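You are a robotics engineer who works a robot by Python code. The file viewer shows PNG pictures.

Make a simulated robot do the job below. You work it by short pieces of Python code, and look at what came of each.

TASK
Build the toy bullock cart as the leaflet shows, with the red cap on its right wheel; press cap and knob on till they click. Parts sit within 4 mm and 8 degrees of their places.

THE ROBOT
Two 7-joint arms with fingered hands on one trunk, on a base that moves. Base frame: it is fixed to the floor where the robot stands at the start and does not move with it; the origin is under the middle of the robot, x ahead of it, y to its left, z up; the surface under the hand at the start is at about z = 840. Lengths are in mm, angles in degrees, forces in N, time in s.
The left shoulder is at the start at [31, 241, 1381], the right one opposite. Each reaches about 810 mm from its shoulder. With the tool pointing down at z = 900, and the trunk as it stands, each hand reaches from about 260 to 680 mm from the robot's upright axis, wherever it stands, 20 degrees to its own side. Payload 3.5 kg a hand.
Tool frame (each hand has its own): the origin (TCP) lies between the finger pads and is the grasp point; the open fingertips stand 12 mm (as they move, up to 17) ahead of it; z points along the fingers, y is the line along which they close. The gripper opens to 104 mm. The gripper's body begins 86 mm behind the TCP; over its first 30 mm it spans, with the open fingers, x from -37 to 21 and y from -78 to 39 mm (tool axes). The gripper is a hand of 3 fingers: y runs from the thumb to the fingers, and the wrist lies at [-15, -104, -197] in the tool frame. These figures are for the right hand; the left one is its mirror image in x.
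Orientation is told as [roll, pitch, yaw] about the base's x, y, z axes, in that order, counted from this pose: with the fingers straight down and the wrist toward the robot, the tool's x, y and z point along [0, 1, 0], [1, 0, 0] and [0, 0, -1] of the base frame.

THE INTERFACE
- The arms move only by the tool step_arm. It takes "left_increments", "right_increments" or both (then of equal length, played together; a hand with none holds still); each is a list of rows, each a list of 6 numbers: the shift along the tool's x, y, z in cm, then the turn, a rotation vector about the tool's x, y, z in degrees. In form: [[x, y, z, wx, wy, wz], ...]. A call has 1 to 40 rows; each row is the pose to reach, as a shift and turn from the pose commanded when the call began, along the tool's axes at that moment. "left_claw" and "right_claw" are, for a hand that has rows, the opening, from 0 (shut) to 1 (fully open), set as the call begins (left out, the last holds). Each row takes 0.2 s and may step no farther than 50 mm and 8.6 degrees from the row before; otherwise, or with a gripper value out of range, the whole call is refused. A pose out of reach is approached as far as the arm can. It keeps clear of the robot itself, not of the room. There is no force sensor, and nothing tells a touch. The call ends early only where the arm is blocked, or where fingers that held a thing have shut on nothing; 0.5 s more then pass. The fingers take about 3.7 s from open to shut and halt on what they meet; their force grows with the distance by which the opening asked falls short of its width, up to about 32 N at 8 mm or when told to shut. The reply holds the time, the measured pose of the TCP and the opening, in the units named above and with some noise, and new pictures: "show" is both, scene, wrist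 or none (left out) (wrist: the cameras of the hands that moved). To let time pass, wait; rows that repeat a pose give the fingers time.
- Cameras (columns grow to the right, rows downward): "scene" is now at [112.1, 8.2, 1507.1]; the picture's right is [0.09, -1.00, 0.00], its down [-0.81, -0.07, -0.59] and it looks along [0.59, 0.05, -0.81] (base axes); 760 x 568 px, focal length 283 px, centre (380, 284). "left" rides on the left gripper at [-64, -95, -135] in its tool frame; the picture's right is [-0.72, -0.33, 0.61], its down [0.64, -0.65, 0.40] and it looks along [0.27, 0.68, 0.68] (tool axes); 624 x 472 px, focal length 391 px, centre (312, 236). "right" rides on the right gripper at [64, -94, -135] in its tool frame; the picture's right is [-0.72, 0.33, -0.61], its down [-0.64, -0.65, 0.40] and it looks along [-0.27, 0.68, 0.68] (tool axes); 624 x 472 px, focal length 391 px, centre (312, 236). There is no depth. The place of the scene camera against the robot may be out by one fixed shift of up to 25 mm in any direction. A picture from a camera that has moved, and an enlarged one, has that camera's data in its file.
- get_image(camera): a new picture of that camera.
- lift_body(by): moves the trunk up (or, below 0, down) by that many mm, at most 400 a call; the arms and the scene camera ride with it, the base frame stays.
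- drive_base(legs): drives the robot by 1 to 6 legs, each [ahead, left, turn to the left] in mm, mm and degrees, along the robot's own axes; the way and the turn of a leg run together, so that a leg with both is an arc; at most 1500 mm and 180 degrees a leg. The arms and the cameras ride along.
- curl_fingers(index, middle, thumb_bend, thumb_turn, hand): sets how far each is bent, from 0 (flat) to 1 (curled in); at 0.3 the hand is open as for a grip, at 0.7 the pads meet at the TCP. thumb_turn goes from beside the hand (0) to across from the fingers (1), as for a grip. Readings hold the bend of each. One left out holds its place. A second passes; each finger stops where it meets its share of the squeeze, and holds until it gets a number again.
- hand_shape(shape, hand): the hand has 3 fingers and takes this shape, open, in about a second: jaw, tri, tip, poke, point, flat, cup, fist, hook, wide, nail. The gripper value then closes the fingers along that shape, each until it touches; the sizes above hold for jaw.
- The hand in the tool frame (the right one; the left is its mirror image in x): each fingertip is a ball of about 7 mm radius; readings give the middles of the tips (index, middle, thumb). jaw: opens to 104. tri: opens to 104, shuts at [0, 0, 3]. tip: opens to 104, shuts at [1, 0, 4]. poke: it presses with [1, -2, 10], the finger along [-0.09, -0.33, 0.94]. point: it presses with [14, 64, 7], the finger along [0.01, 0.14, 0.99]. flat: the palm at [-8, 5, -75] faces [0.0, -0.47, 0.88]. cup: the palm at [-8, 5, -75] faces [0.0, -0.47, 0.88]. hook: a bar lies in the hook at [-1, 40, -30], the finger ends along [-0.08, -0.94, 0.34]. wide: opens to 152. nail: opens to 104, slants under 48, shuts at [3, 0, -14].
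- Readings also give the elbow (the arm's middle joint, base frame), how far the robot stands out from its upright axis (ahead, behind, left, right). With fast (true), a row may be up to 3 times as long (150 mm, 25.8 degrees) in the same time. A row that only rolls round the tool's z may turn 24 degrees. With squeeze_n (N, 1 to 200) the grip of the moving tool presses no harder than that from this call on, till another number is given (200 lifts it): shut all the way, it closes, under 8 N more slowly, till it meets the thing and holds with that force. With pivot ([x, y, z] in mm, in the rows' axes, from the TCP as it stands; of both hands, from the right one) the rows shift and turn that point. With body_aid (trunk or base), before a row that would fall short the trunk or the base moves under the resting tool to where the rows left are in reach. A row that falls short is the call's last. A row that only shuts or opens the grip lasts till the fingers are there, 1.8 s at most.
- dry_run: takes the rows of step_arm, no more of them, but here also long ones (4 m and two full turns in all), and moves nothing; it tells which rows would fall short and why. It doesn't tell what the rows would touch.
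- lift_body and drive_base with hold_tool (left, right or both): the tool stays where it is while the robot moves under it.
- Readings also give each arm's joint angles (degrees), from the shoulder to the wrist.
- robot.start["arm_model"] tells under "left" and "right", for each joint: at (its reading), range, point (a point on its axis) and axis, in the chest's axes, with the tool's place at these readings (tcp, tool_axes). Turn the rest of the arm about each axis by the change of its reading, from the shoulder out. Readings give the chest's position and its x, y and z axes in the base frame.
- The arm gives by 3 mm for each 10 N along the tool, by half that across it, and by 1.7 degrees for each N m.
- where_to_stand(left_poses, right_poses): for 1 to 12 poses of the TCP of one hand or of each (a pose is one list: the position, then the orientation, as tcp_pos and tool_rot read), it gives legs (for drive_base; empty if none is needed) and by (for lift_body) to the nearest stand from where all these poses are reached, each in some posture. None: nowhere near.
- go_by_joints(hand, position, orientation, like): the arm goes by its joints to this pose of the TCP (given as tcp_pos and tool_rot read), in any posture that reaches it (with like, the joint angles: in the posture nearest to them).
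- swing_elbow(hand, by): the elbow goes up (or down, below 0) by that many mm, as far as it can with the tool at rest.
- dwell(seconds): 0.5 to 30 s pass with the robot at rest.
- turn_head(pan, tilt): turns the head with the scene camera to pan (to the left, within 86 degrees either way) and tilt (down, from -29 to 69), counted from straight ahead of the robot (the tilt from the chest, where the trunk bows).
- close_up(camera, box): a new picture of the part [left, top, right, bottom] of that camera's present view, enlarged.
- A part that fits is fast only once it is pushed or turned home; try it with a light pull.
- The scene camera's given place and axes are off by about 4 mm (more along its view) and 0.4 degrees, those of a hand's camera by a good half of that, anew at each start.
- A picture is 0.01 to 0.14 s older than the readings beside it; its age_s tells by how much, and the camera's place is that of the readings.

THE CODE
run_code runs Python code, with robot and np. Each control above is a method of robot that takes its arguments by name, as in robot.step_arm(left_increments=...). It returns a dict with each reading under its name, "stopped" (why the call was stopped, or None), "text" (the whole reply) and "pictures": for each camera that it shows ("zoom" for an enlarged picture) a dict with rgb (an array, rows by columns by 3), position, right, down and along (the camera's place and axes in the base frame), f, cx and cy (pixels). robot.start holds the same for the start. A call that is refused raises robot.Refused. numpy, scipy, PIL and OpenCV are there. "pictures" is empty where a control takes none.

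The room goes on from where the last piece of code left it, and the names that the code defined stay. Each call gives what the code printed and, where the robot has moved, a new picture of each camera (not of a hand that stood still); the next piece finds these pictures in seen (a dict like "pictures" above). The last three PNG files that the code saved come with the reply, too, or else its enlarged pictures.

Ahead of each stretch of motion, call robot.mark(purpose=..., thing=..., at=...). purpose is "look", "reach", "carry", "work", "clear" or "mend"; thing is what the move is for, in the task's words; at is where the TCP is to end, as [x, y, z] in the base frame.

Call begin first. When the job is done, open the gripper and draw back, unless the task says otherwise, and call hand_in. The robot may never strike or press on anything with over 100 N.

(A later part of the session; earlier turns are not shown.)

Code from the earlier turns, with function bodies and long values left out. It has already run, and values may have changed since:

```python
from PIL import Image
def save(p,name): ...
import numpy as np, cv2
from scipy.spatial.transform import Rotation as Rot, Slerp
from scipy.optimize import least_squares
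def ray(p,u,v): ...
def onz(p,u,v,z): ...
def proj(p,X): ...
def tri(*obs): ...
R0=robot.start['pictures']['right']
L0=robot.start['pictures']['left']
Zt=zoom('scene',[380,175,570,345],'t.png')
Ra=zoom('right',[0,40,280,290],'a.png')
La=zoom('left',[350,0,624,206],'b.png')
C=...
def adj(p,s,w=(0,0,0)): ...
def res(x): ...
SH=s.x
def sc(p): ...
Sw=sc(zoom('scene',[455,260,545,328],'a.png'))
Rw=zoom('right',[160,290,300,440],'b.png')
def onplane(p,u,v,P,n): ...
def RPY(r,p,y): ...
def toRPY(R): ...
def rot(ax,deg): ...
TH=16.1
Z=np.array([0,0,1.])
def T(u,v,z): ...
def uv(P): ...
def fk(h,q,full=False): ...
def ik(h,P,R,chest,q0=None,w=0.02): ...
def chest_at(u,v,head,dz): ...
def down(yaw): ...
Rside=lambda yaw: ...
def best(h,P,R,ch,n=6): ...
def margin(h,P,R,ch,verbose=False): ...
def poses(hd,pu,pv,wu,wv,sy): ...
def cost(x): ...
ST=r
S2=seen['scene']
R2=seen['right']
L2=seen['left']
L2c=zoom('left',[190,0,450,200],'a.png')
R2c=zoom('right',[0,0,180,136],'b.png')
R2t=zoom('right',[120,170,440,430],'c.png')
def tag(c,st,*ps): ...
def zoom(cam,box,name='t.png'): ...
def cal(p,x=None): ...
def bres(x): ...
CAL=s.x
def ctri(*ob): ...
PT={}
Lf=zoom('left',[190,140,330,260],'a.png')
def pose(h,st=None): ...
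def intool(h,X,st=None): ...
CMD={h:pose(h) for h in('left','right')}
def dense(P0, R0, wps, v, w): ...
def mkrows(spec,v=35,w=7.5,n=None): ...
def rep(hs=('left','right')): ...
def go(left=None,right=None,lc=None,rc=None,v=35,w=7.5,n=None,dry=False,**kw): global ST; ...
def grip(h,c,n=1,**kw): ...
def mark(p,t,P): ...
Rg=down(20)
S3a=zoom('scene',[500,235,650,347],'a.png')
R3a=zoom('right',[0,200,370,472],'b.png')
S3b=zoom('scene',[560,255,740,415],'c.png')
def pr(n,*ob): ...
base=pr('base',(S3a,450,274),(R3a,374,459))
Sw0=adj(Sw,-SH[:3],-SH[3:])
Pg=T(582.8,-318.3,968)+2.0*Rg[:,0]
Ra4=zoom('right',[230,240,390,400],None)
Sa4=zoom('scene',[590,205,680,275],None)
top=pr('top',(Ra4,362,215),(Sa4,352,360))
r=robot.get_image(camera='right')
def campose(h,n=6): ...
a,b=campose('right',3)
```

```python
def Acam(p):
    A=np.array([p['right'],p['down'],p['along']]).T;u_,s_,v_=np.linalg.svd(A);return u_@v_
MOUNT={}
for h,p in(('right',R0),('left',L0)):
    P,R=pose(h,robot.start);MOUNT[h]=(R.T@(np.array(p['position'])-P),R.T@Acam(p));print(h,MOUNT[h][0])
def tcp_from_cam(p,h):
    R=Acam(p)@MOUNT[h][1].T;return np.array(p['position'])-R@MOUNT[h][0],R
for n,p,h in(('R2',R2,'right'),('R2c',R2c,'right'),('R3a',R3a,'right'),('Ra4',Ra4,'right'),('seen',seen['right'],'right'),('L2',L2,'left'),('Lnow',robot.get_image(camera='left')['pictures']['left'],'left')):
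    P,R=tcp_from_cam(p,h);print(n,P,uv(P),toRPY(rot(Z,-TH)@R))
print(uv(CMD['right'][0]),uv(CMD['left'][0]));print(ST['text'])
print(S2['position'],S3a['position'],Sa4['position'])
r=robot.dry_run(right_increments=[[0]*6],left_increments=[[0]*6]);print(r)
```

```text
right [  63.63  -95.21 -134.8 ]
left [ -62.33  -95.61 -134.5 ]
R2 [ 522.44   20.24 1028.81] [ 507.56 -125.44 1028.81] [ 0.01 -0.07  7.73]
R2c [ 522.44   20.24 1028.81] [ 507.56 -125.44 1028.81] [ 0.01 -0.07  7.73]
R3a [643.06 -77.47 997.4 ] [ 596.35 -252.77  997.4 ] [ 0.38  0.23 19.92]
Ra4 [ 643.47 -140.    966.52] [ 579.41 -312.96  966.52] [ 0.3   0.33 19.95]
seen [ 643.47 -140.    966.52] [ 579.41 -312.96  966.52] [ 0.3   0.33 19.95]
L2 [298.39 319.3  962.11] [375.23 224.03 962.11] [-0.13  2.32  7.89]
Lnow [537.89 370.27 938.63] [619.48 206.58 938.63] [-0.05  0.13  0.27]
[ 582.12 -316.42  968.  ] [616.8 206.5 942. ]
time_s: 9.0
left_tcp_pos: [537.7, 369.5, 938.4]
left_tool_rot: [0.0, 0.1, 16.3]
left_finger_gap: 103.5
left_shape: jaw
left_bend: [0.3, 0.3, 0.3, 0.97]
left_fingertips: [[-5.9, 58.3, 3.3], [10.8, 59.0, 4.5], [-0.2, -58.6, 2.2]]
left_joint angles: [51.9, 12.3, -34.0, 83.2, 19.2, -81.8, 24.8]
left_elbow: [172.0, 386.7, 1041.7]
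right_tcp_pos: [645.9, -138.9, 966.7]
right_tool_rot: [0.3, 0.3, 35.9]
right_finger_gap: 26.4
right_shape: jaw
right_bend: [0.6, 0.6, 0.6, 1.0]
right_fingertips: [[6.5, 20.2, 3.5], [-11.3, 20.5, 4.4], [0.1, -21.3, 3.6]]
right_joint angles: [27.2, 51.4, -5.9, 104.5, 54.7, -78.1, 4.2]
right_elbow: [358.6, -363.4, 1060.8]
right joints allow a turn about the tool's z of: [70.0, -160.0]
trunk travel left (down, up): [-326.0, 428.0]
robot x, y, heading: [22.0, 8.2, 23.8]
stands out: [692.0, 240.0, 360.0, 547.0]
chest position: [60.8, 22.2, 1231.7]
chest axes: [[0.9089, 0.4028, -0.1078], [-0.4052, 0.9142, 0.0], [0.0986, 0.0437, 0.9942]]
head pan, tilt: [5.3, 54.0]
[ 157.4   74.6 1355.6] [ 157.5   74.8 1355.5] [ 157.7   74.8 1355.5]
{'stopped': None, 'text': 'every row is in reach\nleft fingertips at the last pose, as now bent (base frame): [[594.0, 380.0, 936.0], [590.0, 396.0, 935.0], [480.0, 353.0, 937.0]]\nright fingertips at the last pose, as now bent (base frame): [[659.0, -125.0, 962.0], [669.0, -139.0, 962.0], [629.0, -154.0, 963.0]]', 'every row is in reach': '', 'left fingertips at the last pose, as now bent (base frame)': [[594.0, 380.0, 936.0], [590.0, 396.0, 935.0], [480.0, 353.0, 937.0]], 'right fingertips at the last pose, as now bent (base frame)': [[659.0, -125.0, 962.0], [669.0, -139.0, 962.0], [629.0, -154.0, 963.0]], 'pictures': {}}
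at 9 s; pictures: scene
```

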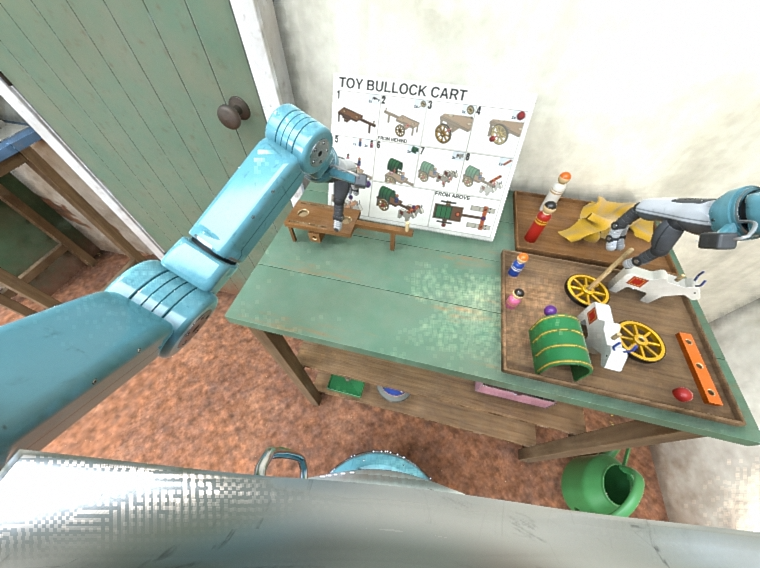

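```python
def cmdpose(h):
    # commanded pose, from where dry_run says the fingertips would be
    rng=np.random.default_rng(1);A=[];B=[];tips=np.array(ST[h+'_fingertips'])
    for i in range(14):
        d=rng.uniform(-4,4,3)
        r=robot.dry_run(**{h+'_increments':[[float(x) for x in d]+[0,0,0]]})
        k=[k for k in r if k.startswith(h+' fingertips')]
        if k: B+=list(r[k[0]]);A+=list(tips+d*10)
    A=np.array(A);B=np.array(B);R=Rot.align_vectors(B-B.mean(0),A-A.mean(0))[0].as_matrix()
    return B.mean(0)-R@A.mean(0),R
def fkpose(h,st=None):
    st=ST if st is None else st
    P,R=fk(h,st[h+'_joint angles']);cR=np.array(st['chest axes']).T;return cR@P+np.array(st['chest position']),cR@R
for h in('left','right'):
    P,R=cmdpose(h);print(h,uv(P),toRPY(rot(Z,-TH)@R),'fk',uv(fkpose(h)[0]),'read',uv(pose(h)[0]),'start',fkpose(h,robot.start)[0]-pose(h,robot.start)[0])
from PIL import ImageDraw
def overlay(p,pts=(),lines=(),name='a.png',calib=True):
    q=cal(p) if calib else p
    im=Image.fromarray(p['rgb'].astype(np.uint8)).resize((p['rgb'].shape[1]*2,p['rgb'].shape[0]*2),Image.BICUBIC);d=ImageDraw.Draw(im)
    for X in pts:
        u,v=proj(q,X)*2;d.line([u-8,v,u+8,v],fill=(0,255,255),width=1);d.line([u,v-8,u,v+8],fill=(0,255,255),width=1)
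    for L in lines: d.line([tuple(x) for x in proj(q,np.array(L))*2],fill=(0,255,255),width=1)
    im.save(name)
Rb4=zoom('right',[40,70,380,400],None)
overlay(Rb4,[PT[k] for k in('bluehead','redhead','leafcorner')]+[base,T(583.3,-318.8,979.5)]+[tcp_from_cam(Rb4,'right')[0]+pose('right')[1]@np.array(t) for t in ST['right_fingertips']])
```

```text
left [617.78 206.14 939.17] [ 0.12  0.18 -0.05] fk [617.9  205.77 938.47] read [619.08 205.9  938.4 ] start [-1.14  0.33 -0.69]
right [ 581.89 -315.45  966.63] [-0.02  0.48 19.97] fk [ 580.86 -314.69  966.68] read [ 582.05 -312.57  966.7 ] start [ 0.11 -0.39 -1.29]
at 9 s; pictures: scene, a.png
```

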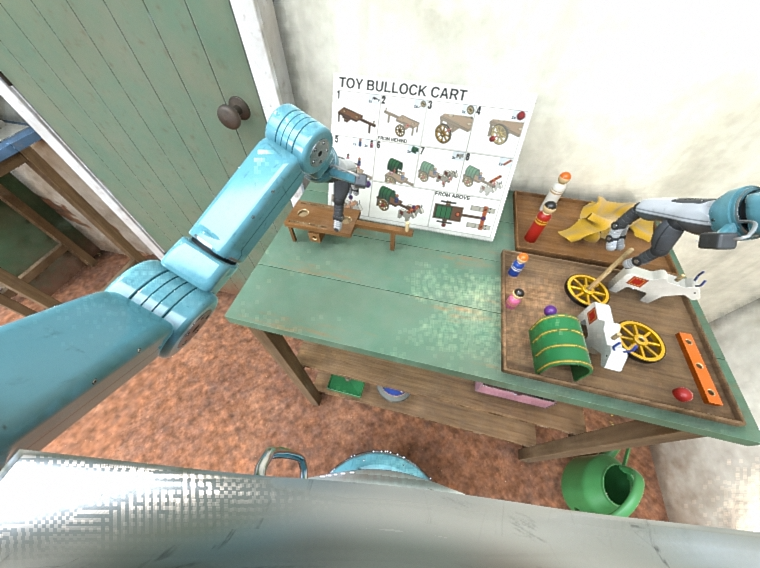

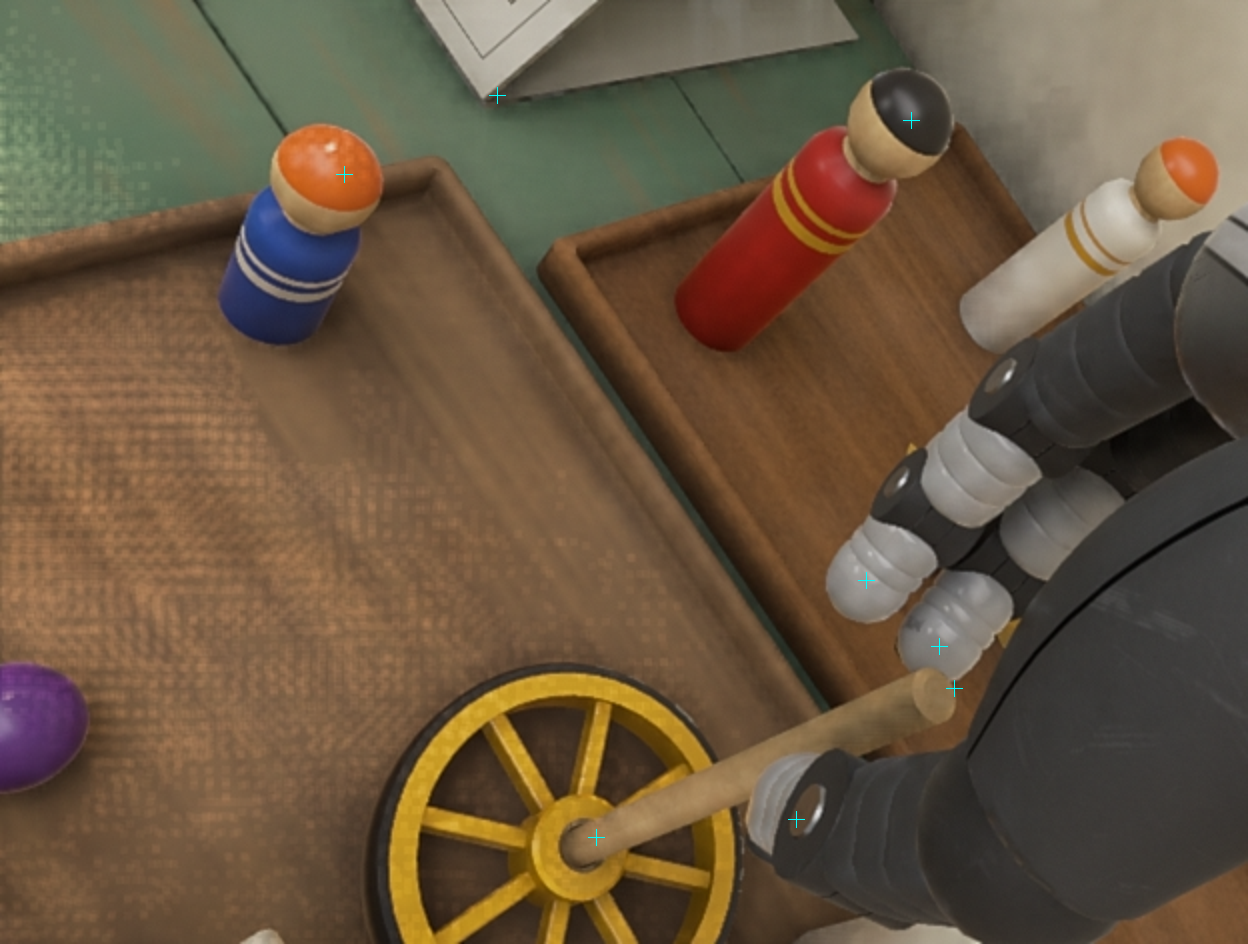

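```python
def cmdpose(h,n=40):
    rng=np.random.default_rng(1);A=[];B=[];tips=np.array(ST[h+'_fingertips'])
    for i in range(n):
        d=rng.uniform(-6,6,3)
        r=robot.dry_run(**{h+'_increments':[[float(x) for x in d]+[0,0,0]]})
        k=[k for k in r if k.startswith(h+' fingertips')]
        if k and 'every row' in r['text']: B+=list(r[k[0]]);A+=list(tips+d*10)
    A=np.array(A);B=np.array(B);R=Rot.align_vectors(B-B.mean(0),A-A.mean(0))[0].as_matrix()
    return B.mean(0)-R@A.mean(0),R
for h in CMD: CMD[h]=cmdpose(h);print(h,uv(CMD[h][0]),toRPY(rot(Z,-TH)@CMD[h][1]))
NOM={'right':np.array([64,-94,-135.]),'left':np.array([-64,-95,-135.])}
def fixcam(p,h,P):
    R=Acam(p)@MOUNT[h][1].T;p['given']=p.get('given',p['position']);q=P+R@NOM[h]
    p['position']=np.r_[q[:2],0.5*(q[2]+p['given'][2])]
def tcp(h):
    F=fkpose(h)[0];return 0.5*(F+CMD[h][0]) if np.linalg.norm(F-CMD[h][0])<2.5 else F
def zoom(cam,box,name=None):
    r=robot.close_up(camera=cam,box=[float(b) for b in box]); p=r['pictures']['zoom']; tag(cam,1,p)
    if cam!='scene': fixcam(p,cam,tcp(cam))
    if name: save(p,name)
    return p
st2={'chest axes':[[0.9089,0.4029,-0.1075],[-0.4052,0.9142,0.0],[0.0983,0.0436,0.9942]],'chest position':[60.5,22.1,1231.7],'left_joint angles':[22.2,24.2,-26.6,143.9,13.1,-115.3,39.4],'right_joint angles':[42.1,25.6,-24.5,130.0,25.2,-115.4,38.6]}
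st3=dict(ST);st3['right_joint angles']=[38.9,45.2,-14.3,106.2,49.1,-85.7,11.5]
for p in(R0,Ra,Rw): fixcam(p,'right',fkpose('right',robot.start)[0])
for p in(L0,La): fixcam(p,'left',fkpose('left',robot.start)[0])
for p in(R2,R2c,R2t): fixcam(p,'right',fkpose('right',st2)[0])
for p in(L2,L2c,Lf): fixcam(p,'left',fkpose('left',st2)[0])
fixcam(R3a,'right',fkpose('right',st3)[0])
for p in(Ra4,Rb4): fixcam(p,'right',tcp('right'))
L4=zoom('left',[200,30,624,472],'a.png')
```

```text
left [617.82 206.15 939.17] [ 0.12  0.16 -0.07]
right [ 581.65 -315.5   966.66] [ 0.04  0.19 20.05]
at 9 s; pictures: scene, a.png
```

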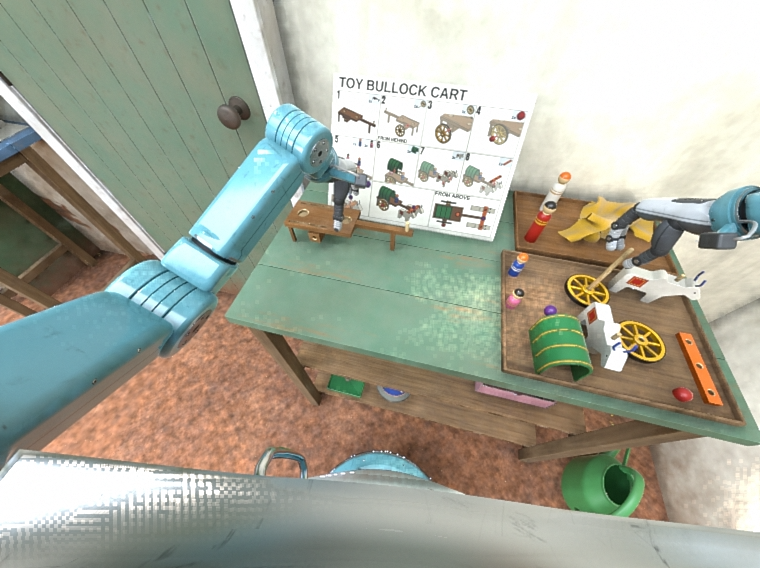

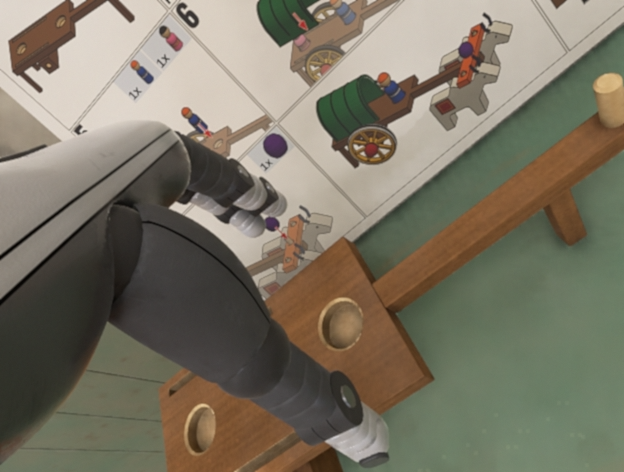

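```python
C['bluehead']+=[(R3a,232,93),(Rb4,163.5,89.5),(S3a,115.5,119)]
C['purple']+=[(R3a,62,431),(S3a,255,383)]
C['redhead']+=[(Rb4,450,62.5)];C['whitehead']+=[(Rb4,588,89.5)];C['leafcorner']+=[(Rb4,242,49.5)]
C['top2']=[(S3a,667,73.5),(R3a,583,452),(Ra4,362,215),(Sa4,352,360)]
C['base2']=[(S3a,450,274),(R3a,374,459),(Rb4,291.5,422.5)]
C['fh']+=[(L4,340.5,324)];C['rh']+=[(L4,199.5,429)];C['dFL']+=[(L4,343,237)];C['dFRb']+=[(L4,434,378)];C['leafcap']+=[(L4,372,149.5)];C['peg']+=[(L4,607,82)]
C['y1']=[(Sw0,478,137),(Rw,443.5,171),(S3b,517.5,308)];C['y2']=[(Sw0,542.5,248),(Rw,425,279),(S3b,555.5,393)];C['y3']=[(Sw0,613,366),(S3b,598,488)]
C['red']=[(Sw0,495,430),(Rw,290,411),(S3b,496,494)];C['pegA']=[(Zt,446,205),(S3b,497,75),(R0,291,256)]
Pt,Rt=tcp('right'),CMD['right'][1];tp=[Pt+Rt@np.array(t) for t in ST['right_fingertips']]
KN=[(Ra4,293,98,tp[0]),(Ra4,365,158,tp[1]),(Sa4,185,340,tp[0]),(Sa4,258,335,tp[1]),(Sa4,316,482,tp[2])]
def bres2(x):
    out=[]
    for p,u,w,X in KN:
        o,d=ray(cal(p,x),u,w);out+=list((X-o)-d*((X-o)@d))
    return np.r_[bres(x),np.array(out)/1.0]
s=least_squares(bres2,CAL,loss='soft_l1');CAL=s.x
print(CAL.reshape(-1,3));print(s.fun[-15:].reshape(-1,3))
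for k,v in C.items():
    X,e=ctri(*v);PT[k]=X;print(k,uv(X).round(1),e)
print(Rt.T@(PT['top2']-Pt))
```

```text
[[-1.34  5.89  5.3 ]
 [-0.65  0.19 -0.17]
 [-1.17  1.53  1.88]
 [ 0.   -0.16  0.03]
 [ 1.97 -0.33 -5.16]
 [-0.24 -0.09  0.21]
 [-6.73 -5.12 -8.47]
 [ 0.7  -0.61  0.01]]
[[-0.21  0.99 -0.05]
 [-0.01 -0.22 -0.02]
 [-0.22  0.04 -0.31]
 [-0.2   0.37 -0.49]
 [-0.07 -1.58  0.84]]
purple [ 511.3 -239.6  855.8] [0.3, 0.2, 0.0, 0.5, 0.2, 0.4, 0.2]
bluehead [ 599.1 -175.6  896.7] [0.3, 0.3, 0.2, 0.2, 0.1, 0.1, 0.4, 0.4, 0.4]
pinkhead [ 514.4 -167.2  886.8] [0.1, 0.1, 0.3, 0.2, 0.1, 0.4]
redhead [ 717.2 -219.8  941.5] [0.3, 0.3, 0.6, 0.8, 0.4]
whitehead [ 838.5 -266.4  940.5] [0.1, 0.8, 0.7]
leafcorner [ 691.7 -132.1  844. ] [0.4, 0.3, 0.5, 0.9, 0.6, 0.8, 1.0]
leafknob [716.  -97.  886.7] [0.3, 0.2, 0.6, 0.5, 0.3, 0.4]
axletop [ 594.3 -258.4  980.8] [0.3, 0.7, 0.6, 0.0]
axlebase [ 594.9 -258.6  861. ] [0.6, 0.4, 0.6, 1.0, 0.6]
clothtip [ 757.3 -288.3  847.7] [1.4, 0.4, 1.1]
red [ 395.5 -437.2  853.3] [0.2, 0.1, 0.3]
wheel2 [ 482.  -392.1  861.5] [0.2, 0.5, 0.5, 0.2]
peg [612.3  69.4 929.7] [0.1, 2.4, 0.7, 0.9, 0.8]
pegB [ 439.  -302.1  927. ] [0.3, 0.3, 0.8, 0.4]
fh [613.8 207.1 907.6] [0.2, 0.1, 0.2, 0.3]
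rh [614.1 307.5 908. ] [0.6, 0.6, 0.2, 0.5]
hole [568.8 269.6 881.3] [0.2, 0.3, 0.3]
dFRb [574.5 185.1 896.1] [0.1, 0.2, 0.1, 0.2]
dFL [652.4 183.8 908.2] [0.3, 0.5, 0.5]
blkFb [567.8 256.1 869.9] [0.1, 0.1, 0.0]
blkRb [568.3 281.4 869.5] [0.3, 0.4, 0.1]
footFR [609.1  94.3 839.6] [0.3, 0.3, 0.0, 0.0]
footRR [608.9 103.2 840.1] [0.1, 0.1, 0.1]
poleRb [606.5  55.4 896.8] [0.4, 0.4, 0.0]
poleLt [620.2  55.7 906.7] [0.0, 0.0]
leafcap [714.1 145.8 880.1] [0.5, 0.3, 0.3, 0.2]
top2 [ 580.6 -320.4  980.4] [0.4, 0.6, 0.4, 0.1]
base2 [ 579.4 -319.7  861. ] [0.1, 0.2, 0.2]
y1 [ 501.1 -482.1  854.8] [0.3, 0.4, 0.4]
y2 [ 454.9 -482.3  855.2] [0.1, 0.2, 0.2]
y3 [ 409.3 -483.6  854.5] [0.1, 0.1]
pegA [ 594.5 -446.9  926.4] [0.4, 1.1, 0.9]
[ -4.7   -2.48 -13.73]
at 9 s; pictures: none, as the robot has not moved
```

```python
P,R=CMD['right']
go(right=[(P+R@np.array([-2.7,-3.3,2]),R)],rc=0,squeeze_n=15);
zoom('right',[230,240,390,400],'a.png');
```

```text
t 9.7 stopped None
right uvz [ 578.9 -318.1  964.5] rpy_t [ 0.3  0.4 19.8] err [-0.6  1.1 -0.2] [ 0.2  0.3 -0.3] gap 13.8 
   tips [[6.3, 13.9, 4.8], [-10.6, 12.2, 4.2], [0.1, -15.4, 2.7]] q [26.1, 51.9, -5.1, 104.6, 55.2, -77.5, 3.7] elbow [ 239. -452. 1061.]
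["right joints allow a turn about the tool's z of: [70.0, -160.0]"]
at 10 s; pictures: scene, right, a.png
```

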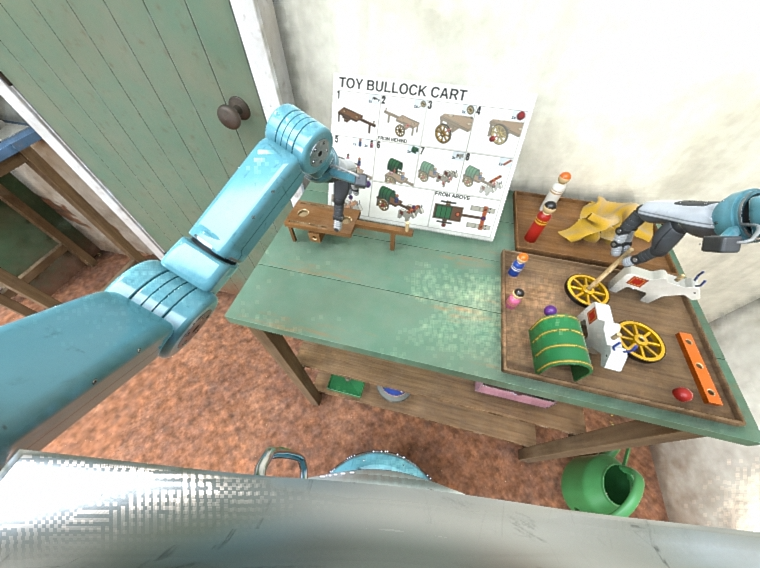

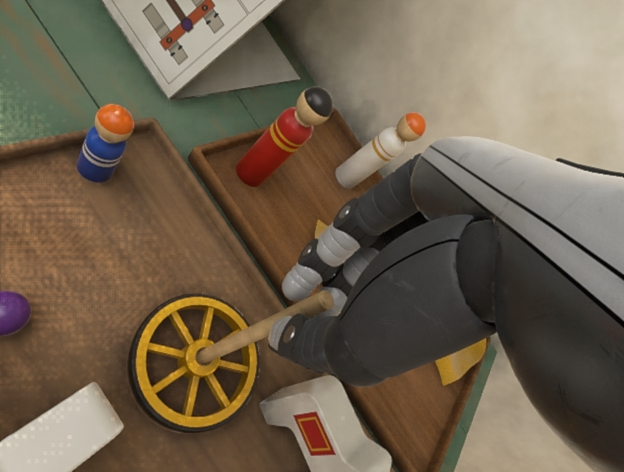

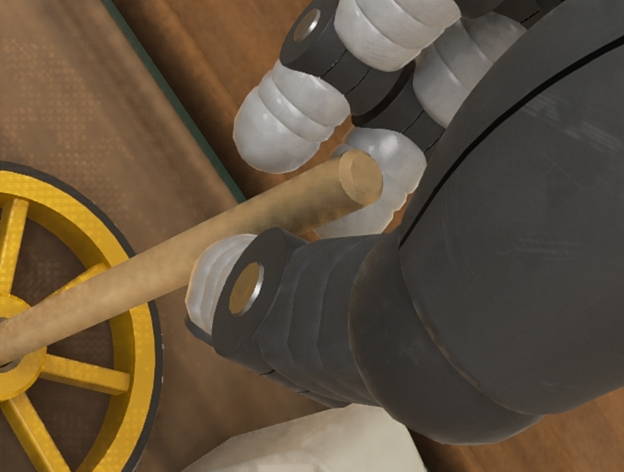

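```python
grip('right',0)
zoom('right',[230,240,390,400],'a.png');
```

```text
t 10.8 stopped None
right uvz [ 579.  -318.2  964.6] rpy_t [ 0.3  0.3 19.8] err [-0.5  0.9 -0.1] [ 0.2  0.2 -0.3] gap 0.6 
   tips [[6.4, 6.7, 4.1], [-11.4, 2.0, 3.6], [0.4, -6.3, 1.1]] q [26.1, 51.9, -5.1, 104.6, 55.1, -77.5, 3.7] elbow [ 239. -452. 1061.]
["right joints allow a turn about the tool's z of: [70.0, -160.0]"]
at 11 s; pictures: scene, right, a.png
```

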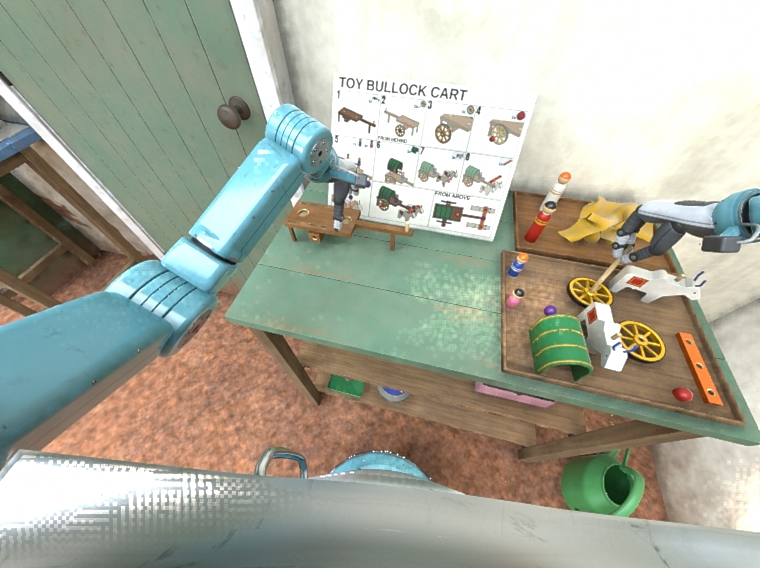

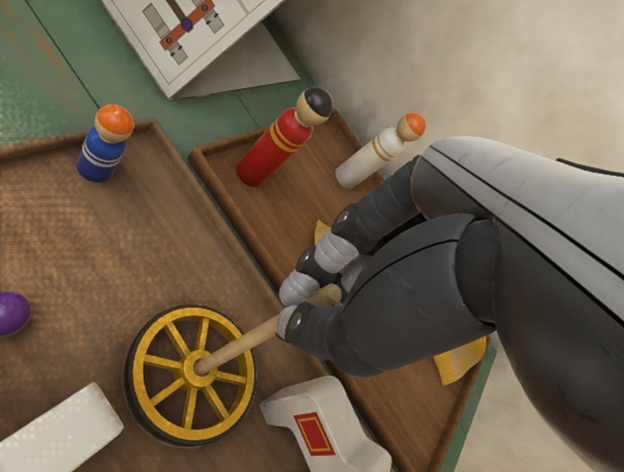

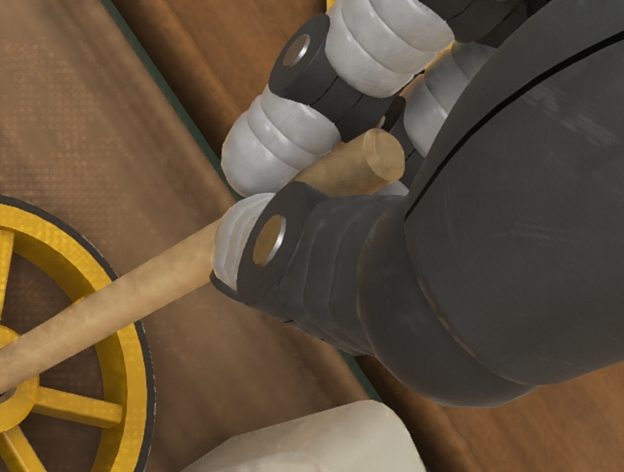

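```python
WP=T(445,35,840)
mark('carry','wheel with axle',WP+Z*121)
P,R=CMD['right']
go(right=[(P+Z*25,R,10)]);
Ra5=zoom('right',[100,240,390,472],'a.png');Sa5=zoom('scene',[550,210,690,330],'b.png')
```

```text
t 12.0 stopped None
right uvz [ 578.7 -318.5  989.5] rpy_t [ 0.3  0.3 19.8] err [-0.8  0.7 -0.2] [ 0.2  0.2 -0.3] gap 0.0 
   tips [[6.4, 2.4, 2.0], [-11.4, 2.0, 3.6], [1.2, -2.7, 1.0]] q [29.1, 52.9, -5.0, 105.3, 56.8, -80.7, 4.6] elbow [ 246. -454. 1072.]
["right joints allow a turn about the tool's z of: [70.0, -160.0]"]
at 12 s; pictures: scene, right, a.png, b.png
```

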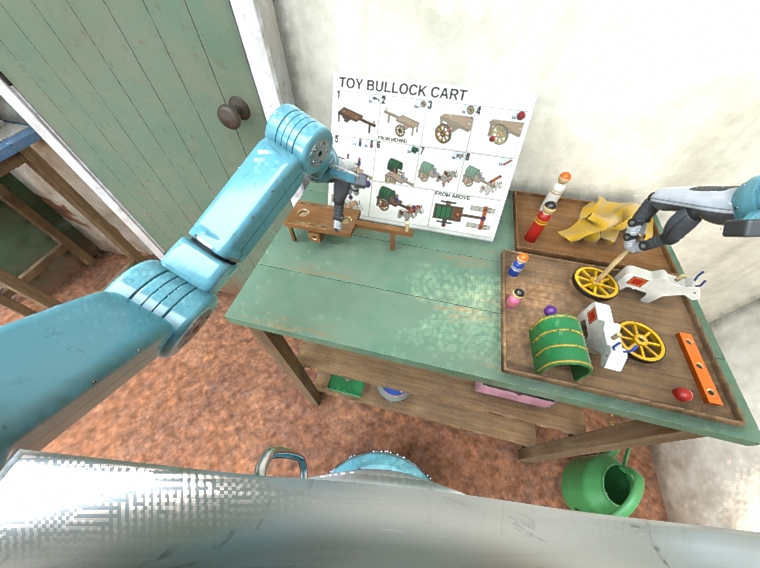

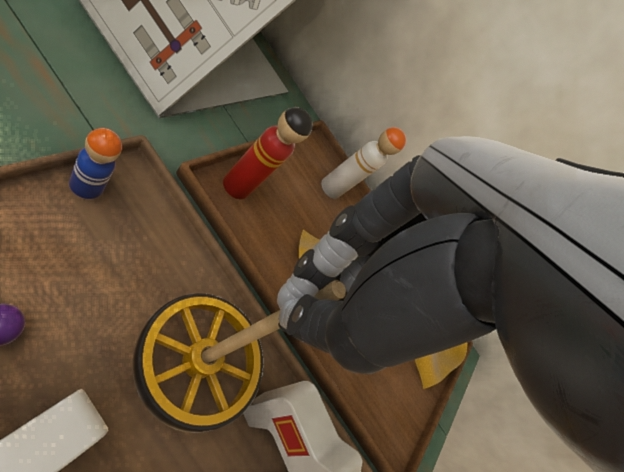

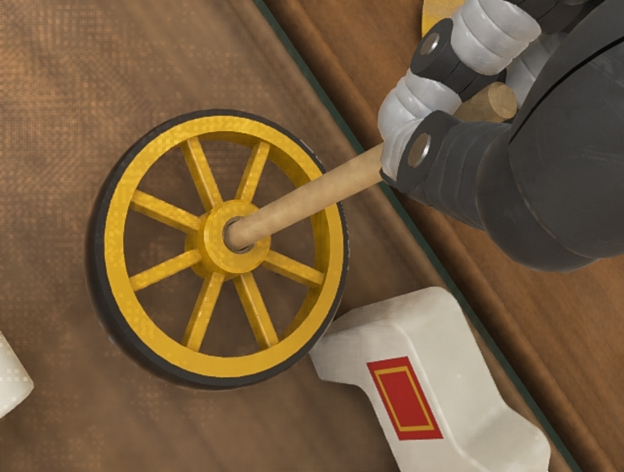

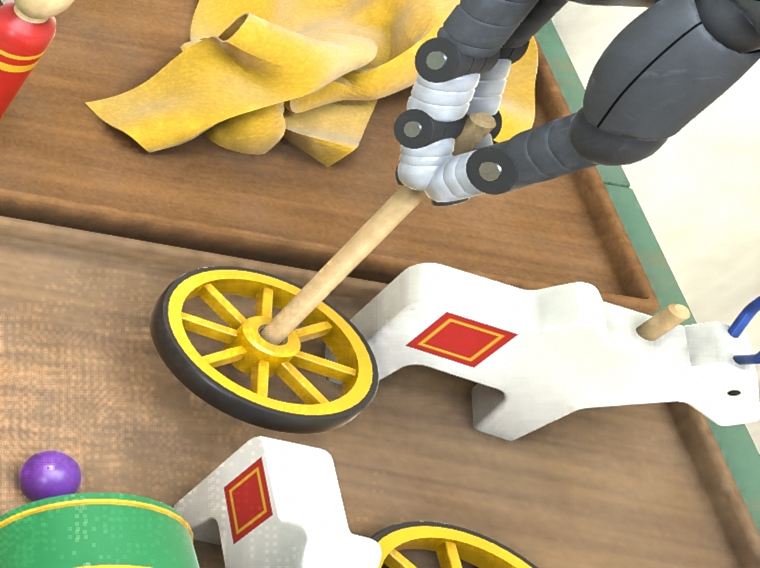

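```python
top=pr('top',(Ra5,503,101),(Sa5,484,121));base=pr('base',(Ra5,238,234),(Sa5,272,333))
P,R=CMD['right'];tt=R.T@(top-P);bt=R.T@(base-P);print(tt,bt,np.degrees(np.arccos((top-base)[2]/np.linalg.norm(top-base))))
def align(a,b):
    a=a/np.linalg.norm(a);b=b/np.linalg.norm(b);c=np.cross(a,b);return rot(c,np.degrees(np.arctan2(np.linalg.norm(c),a@b))) if np.linalg.norm(c)>1e-9 else np.eye(3)
Rp=down(45);Rp=align(Rp@(tt-bt),Z)@Rp
Pp=WP+Z*16.5-Rp@bt
print(uv(Pp),toRPY(rot(Z,-TH)@Rp))
path=[(T(580,-312,1030),R,20),(T(572,-275,1042),R,22),(T(530,-110,1042),down(35),28),(Pp+T(15,-25,45),Rp,28),(Pp+Z*12,Rp,18)]
go(right=path,dry=True);
```

```text
top base [ 651.8 -144.4 1007.6] uvz [ 586.1 -319.5 1007.6] [0.0, 0.0]
base base [ 647.  -146.2  888.7] uvz [ 581.1 -319.9  888.7] [0.4, 0.4]
[ -2.6    6.08 -17.91] [ -1.33   1.6  100.98] 2.43868537963284
[439.48  32.89 957.32] [-0.62 -2.16 45.01]
19 rows: every row is in reach
right fingertips at the last pose, as now bent (base frame): [[409.0, 159.0, 968.0], [424.0, 150.0, 967.0], [411.0, 151.0, 968.0]]
at 12 s; pictures: scene
```

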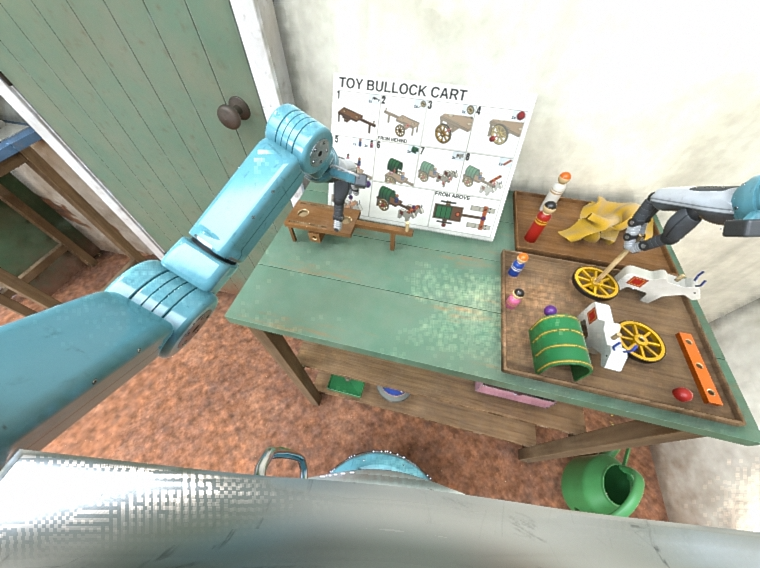

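```python
mark('carry','wheel with axle',Pp)
go(right=path);
Ra5=zoom('right',[100,240,390,472],'a.png')
def zat(cam,X,mm,name=None):
    p=robot.get_image(camera=cam)['pictures'][cam];tag(cam,1,p);q=cal(p)
    u,v=proj(q,X);d=(X-q['position'])@q['along'];w=mm/2*q['f']/d;H,W=p['rgb'].shape[:2];hh=w*H/W
    u=np.clip(u,w,W-w);v=np.clip(v,hh,H-hh)
    return zoom(cam,[max(0,u-w),max(0,v-hh),min(W,u+w),min(H,v+hh)],name)
Sa5=zat('scene',WP+Z*70,220,'b.png')
```

```text
t 16.3 stopped None
right uvz [440.9  33.1 969.1] rpy_t [-0.5 -2.1 45.1] err [ 1.4  0.2 -0.2] [0.  0.1 0.1] gap 0.0 
   tips [[6.2, 4.1, 3.1], [-11.4, 2.0, 3.6], [1.2, -2.7, 1.0]] q [43.6, 19.8, -48.9, 126.3, 29.5, -93.9, 29.1] elbow [ 318. -287. 1011.]
["right joints allow a turn about the tool's z of: [30.0, -220.0]"]
at 16 s; pictures: scene, right, a.png, b.png
```

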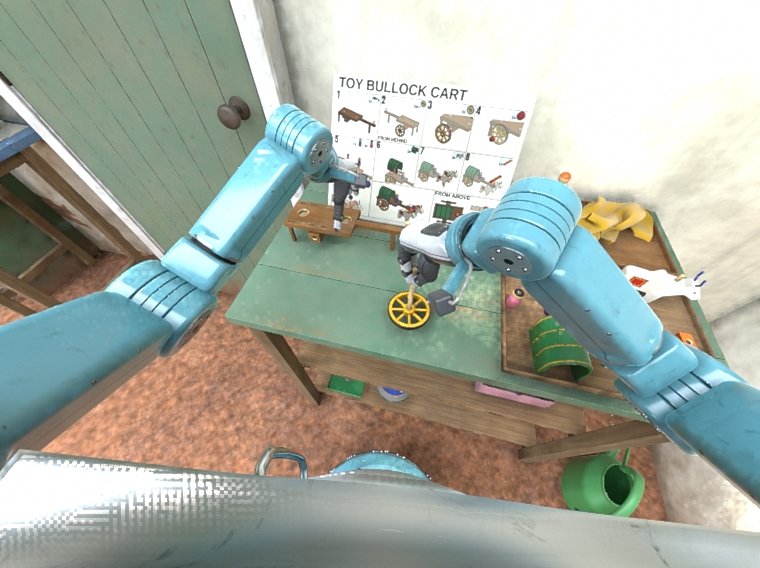

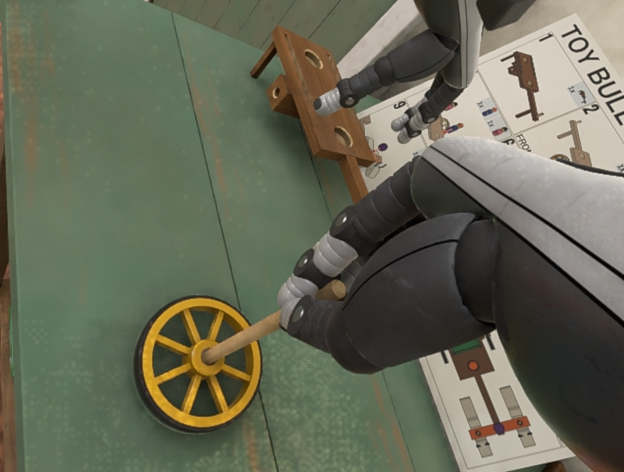

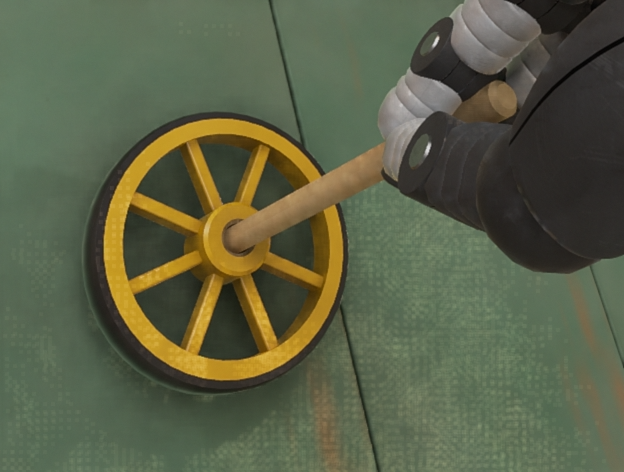

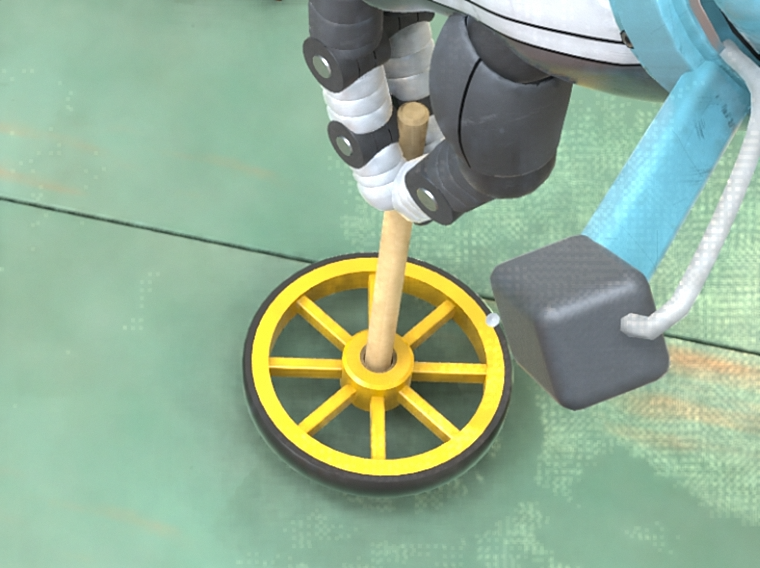

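```python
base=pr('base',(Ra5,238,237),(Sa5,378,359))
go(right=[(Pp-Z*0.3,Rp,6)])
grip('right',0.16)
Ra5=zoom('right',[100,240,390,472],'a.png');Sa5=zat('scene',WP+Z*70,220,'b.png');Rf=zoom('right',[300,10,500,160],'c.png')
```

```text
base base [413.9 152.8 877.9] uvz [440.   32.1 877.9] [0.7, 0.7]
t 17.5 stopped None
right uvz [439.   32.1 956.6] rpy_t [-0.5 -2.1 45.1] err [-0.5 -0.8 -0.4] [0.  0.1 0.1] gap 0.0 
   tips [[6.2, 4.1, 3.1], [-11.4, 2.0, 3.6], [1.2, -2.7, 1.0]] q [42.1, 20.3, -49.8, 125.7, 28.1, -91.9, 28.8] elbow [ 313. -287. 1004.]
["right joints allow a turn about the tool's z of: [40.0, -220.0]"]
t 18.8 stopped None
right uvz [439.1  32.6 958.3] rpy_t [-0.5 -2.2 45.1] err [-0.4 -0.3  1.3] [0.1 0.1 0.1] gap 19.1 
   tips [[5.7, 18.3, 3.6], [-11.0, 18.2, 4.5], [-0.1, -16.0, 3.4]] q [42.1, 20.3, -49.8, 125.8, 28.1, -92.0, 28.8] elbow [ 312. -285. 1004.]
["right joints allow a turn about the tool's z of: [40.0, -220.0]"]
at 19 s; pictures: scene, right, a.png, b.png, c.png
```

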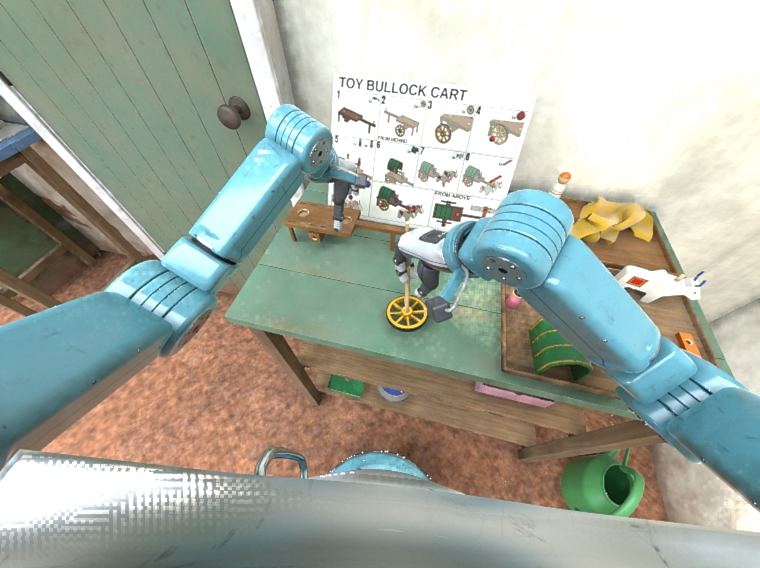

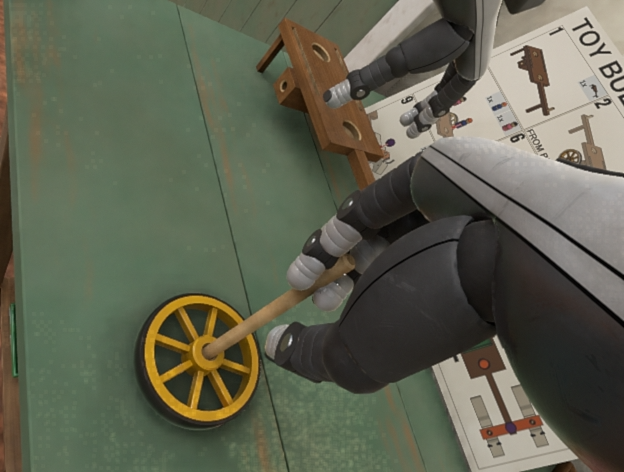

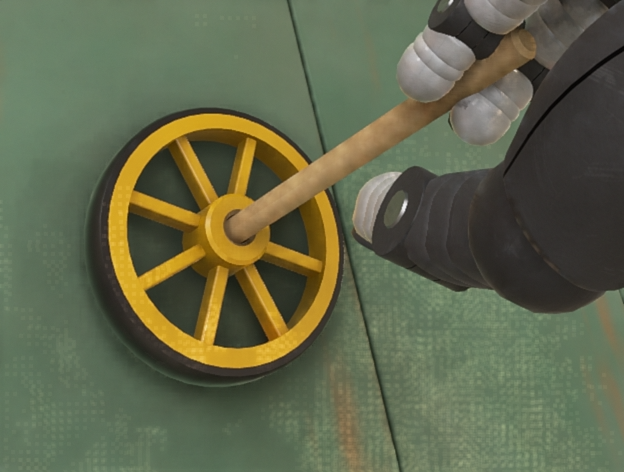

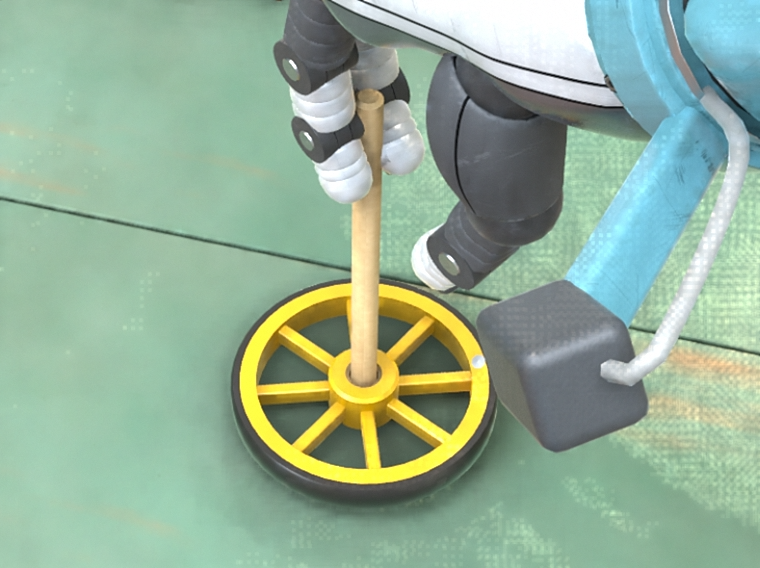

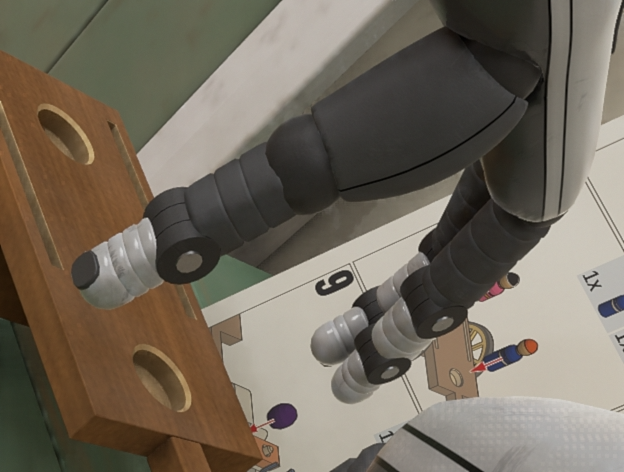

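```python
print(ST['right_bend'])
mark('mend','wheel with axle',Pp)
ST=robot.curl_fingers(index=0.53,middle=0.73,hand='right');rep(['right'])
Ra5=zoom('right',[100,220,390,452],'a.png');Sa5=zat('scene',WP+Z*70,220,'b.png')
```

```text
[0.62, 0.62, 0.64, 1.0]
right uvz [438.2  32.6 957.1] rpy_t [-0.5 -2.1 45.1] err [-1.2 -0.2  0.1] [0.  0.1 0.1] gap 30.5 
   tips [[6.3, 29.3, 3.8], [-10.5, 5.3, -0.2], [-0.1, -16.0, 3.4]] q [42.1, 20.3, -49.8, 125.7, 28.1, -91.9, 28.8] elbow [ 312. -285. 1004.]
at 20 s; pictures: scene, right, a.png, b.png
```

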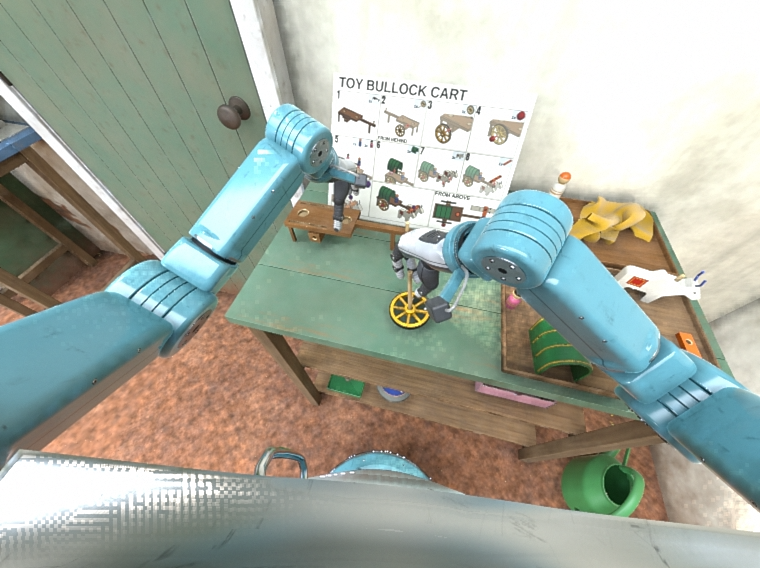

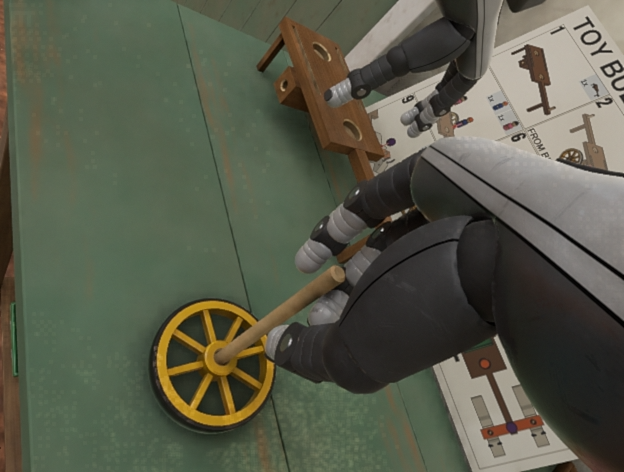

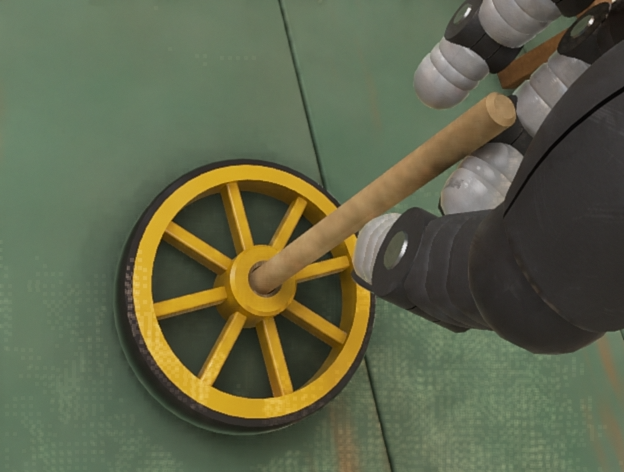

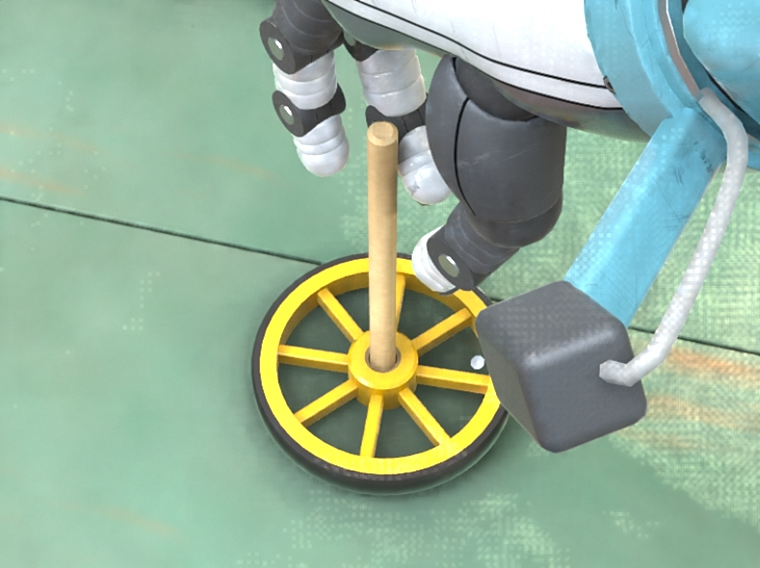

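```python
print(uv(onz(cal(Sa5),382,134,976.3)),uv(onz(cal(Ra5),501,109,976.3)),uv(onz(cal(Sa5),383,359,857)),uv(onz(cal(Ra5),265,278,857)))
P,R=CMD['right'];RW=(T(490,-110,1000),down(72))
LG=(T(613.6,209.5,905.2),down(-0.3))
mark('clear','wheel with axle',RW[0])
go(right=[(P+R@np.array([-3,0,-6]),R,8),(P+R@np.array([-4,0,0])+Z*48,R,16),(T(465,-20,1008),down(55)),RW],left=[(LG[0]+Z*20,LG[1]),LG])
La6=zoom('left',[200,150,470,472],'a.png');Ra6=zat('right',LG[0],200,'b.png');Sa6=zat('scene',LG[0],200,'c.png')
```

```text
[447.3   40.88 976.3 ] [447.53  41.87 976.3 ] [452.32  30.46 857.  ] [453.23  31.96 857.  ]
t 22.5 stopped None
left uvz [613.8 210.3 904.6] rpy_t [ 0.   0.1 -0.3] err [ 0.2  0.8 -0.6] [0.  0.1 0. ] gap 103.5 
   tips [[-5.9, 58.3, 3.3], [10.8, 59.0, 4.5], [-0.2, -58.6, 2.2]] q [48.4, 13.1, -34.5, 81.9, 18.5, -77.0, 24.2] elbow [ 263.  328. 1025.]
right uvz [ 491.  -110.2 1000.1] rpy_t [-0.1 -0.2 72.1] err [ 1.  -0.2  0.1] [ 0.2 -0.2  0.1] gap 31.1 
   tips [[6.3, 29.3, 3.8], [-10.5, 5.3, -0.2], [-0.1, -16.0, 3.4]] q [43.9, 40.1, -27.0, 115.7, 72.2, -87.5, -16.2] elbow [ 306. -390. 1056.]
["left joints allow a turn about the tool's z of: [80.0, -90.0]", "right joints allow a turn about the tool's z of: [160.0, -170.0]"]
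at 23 s; pictures: scene, right, left, a.png, b.png, c.png
```

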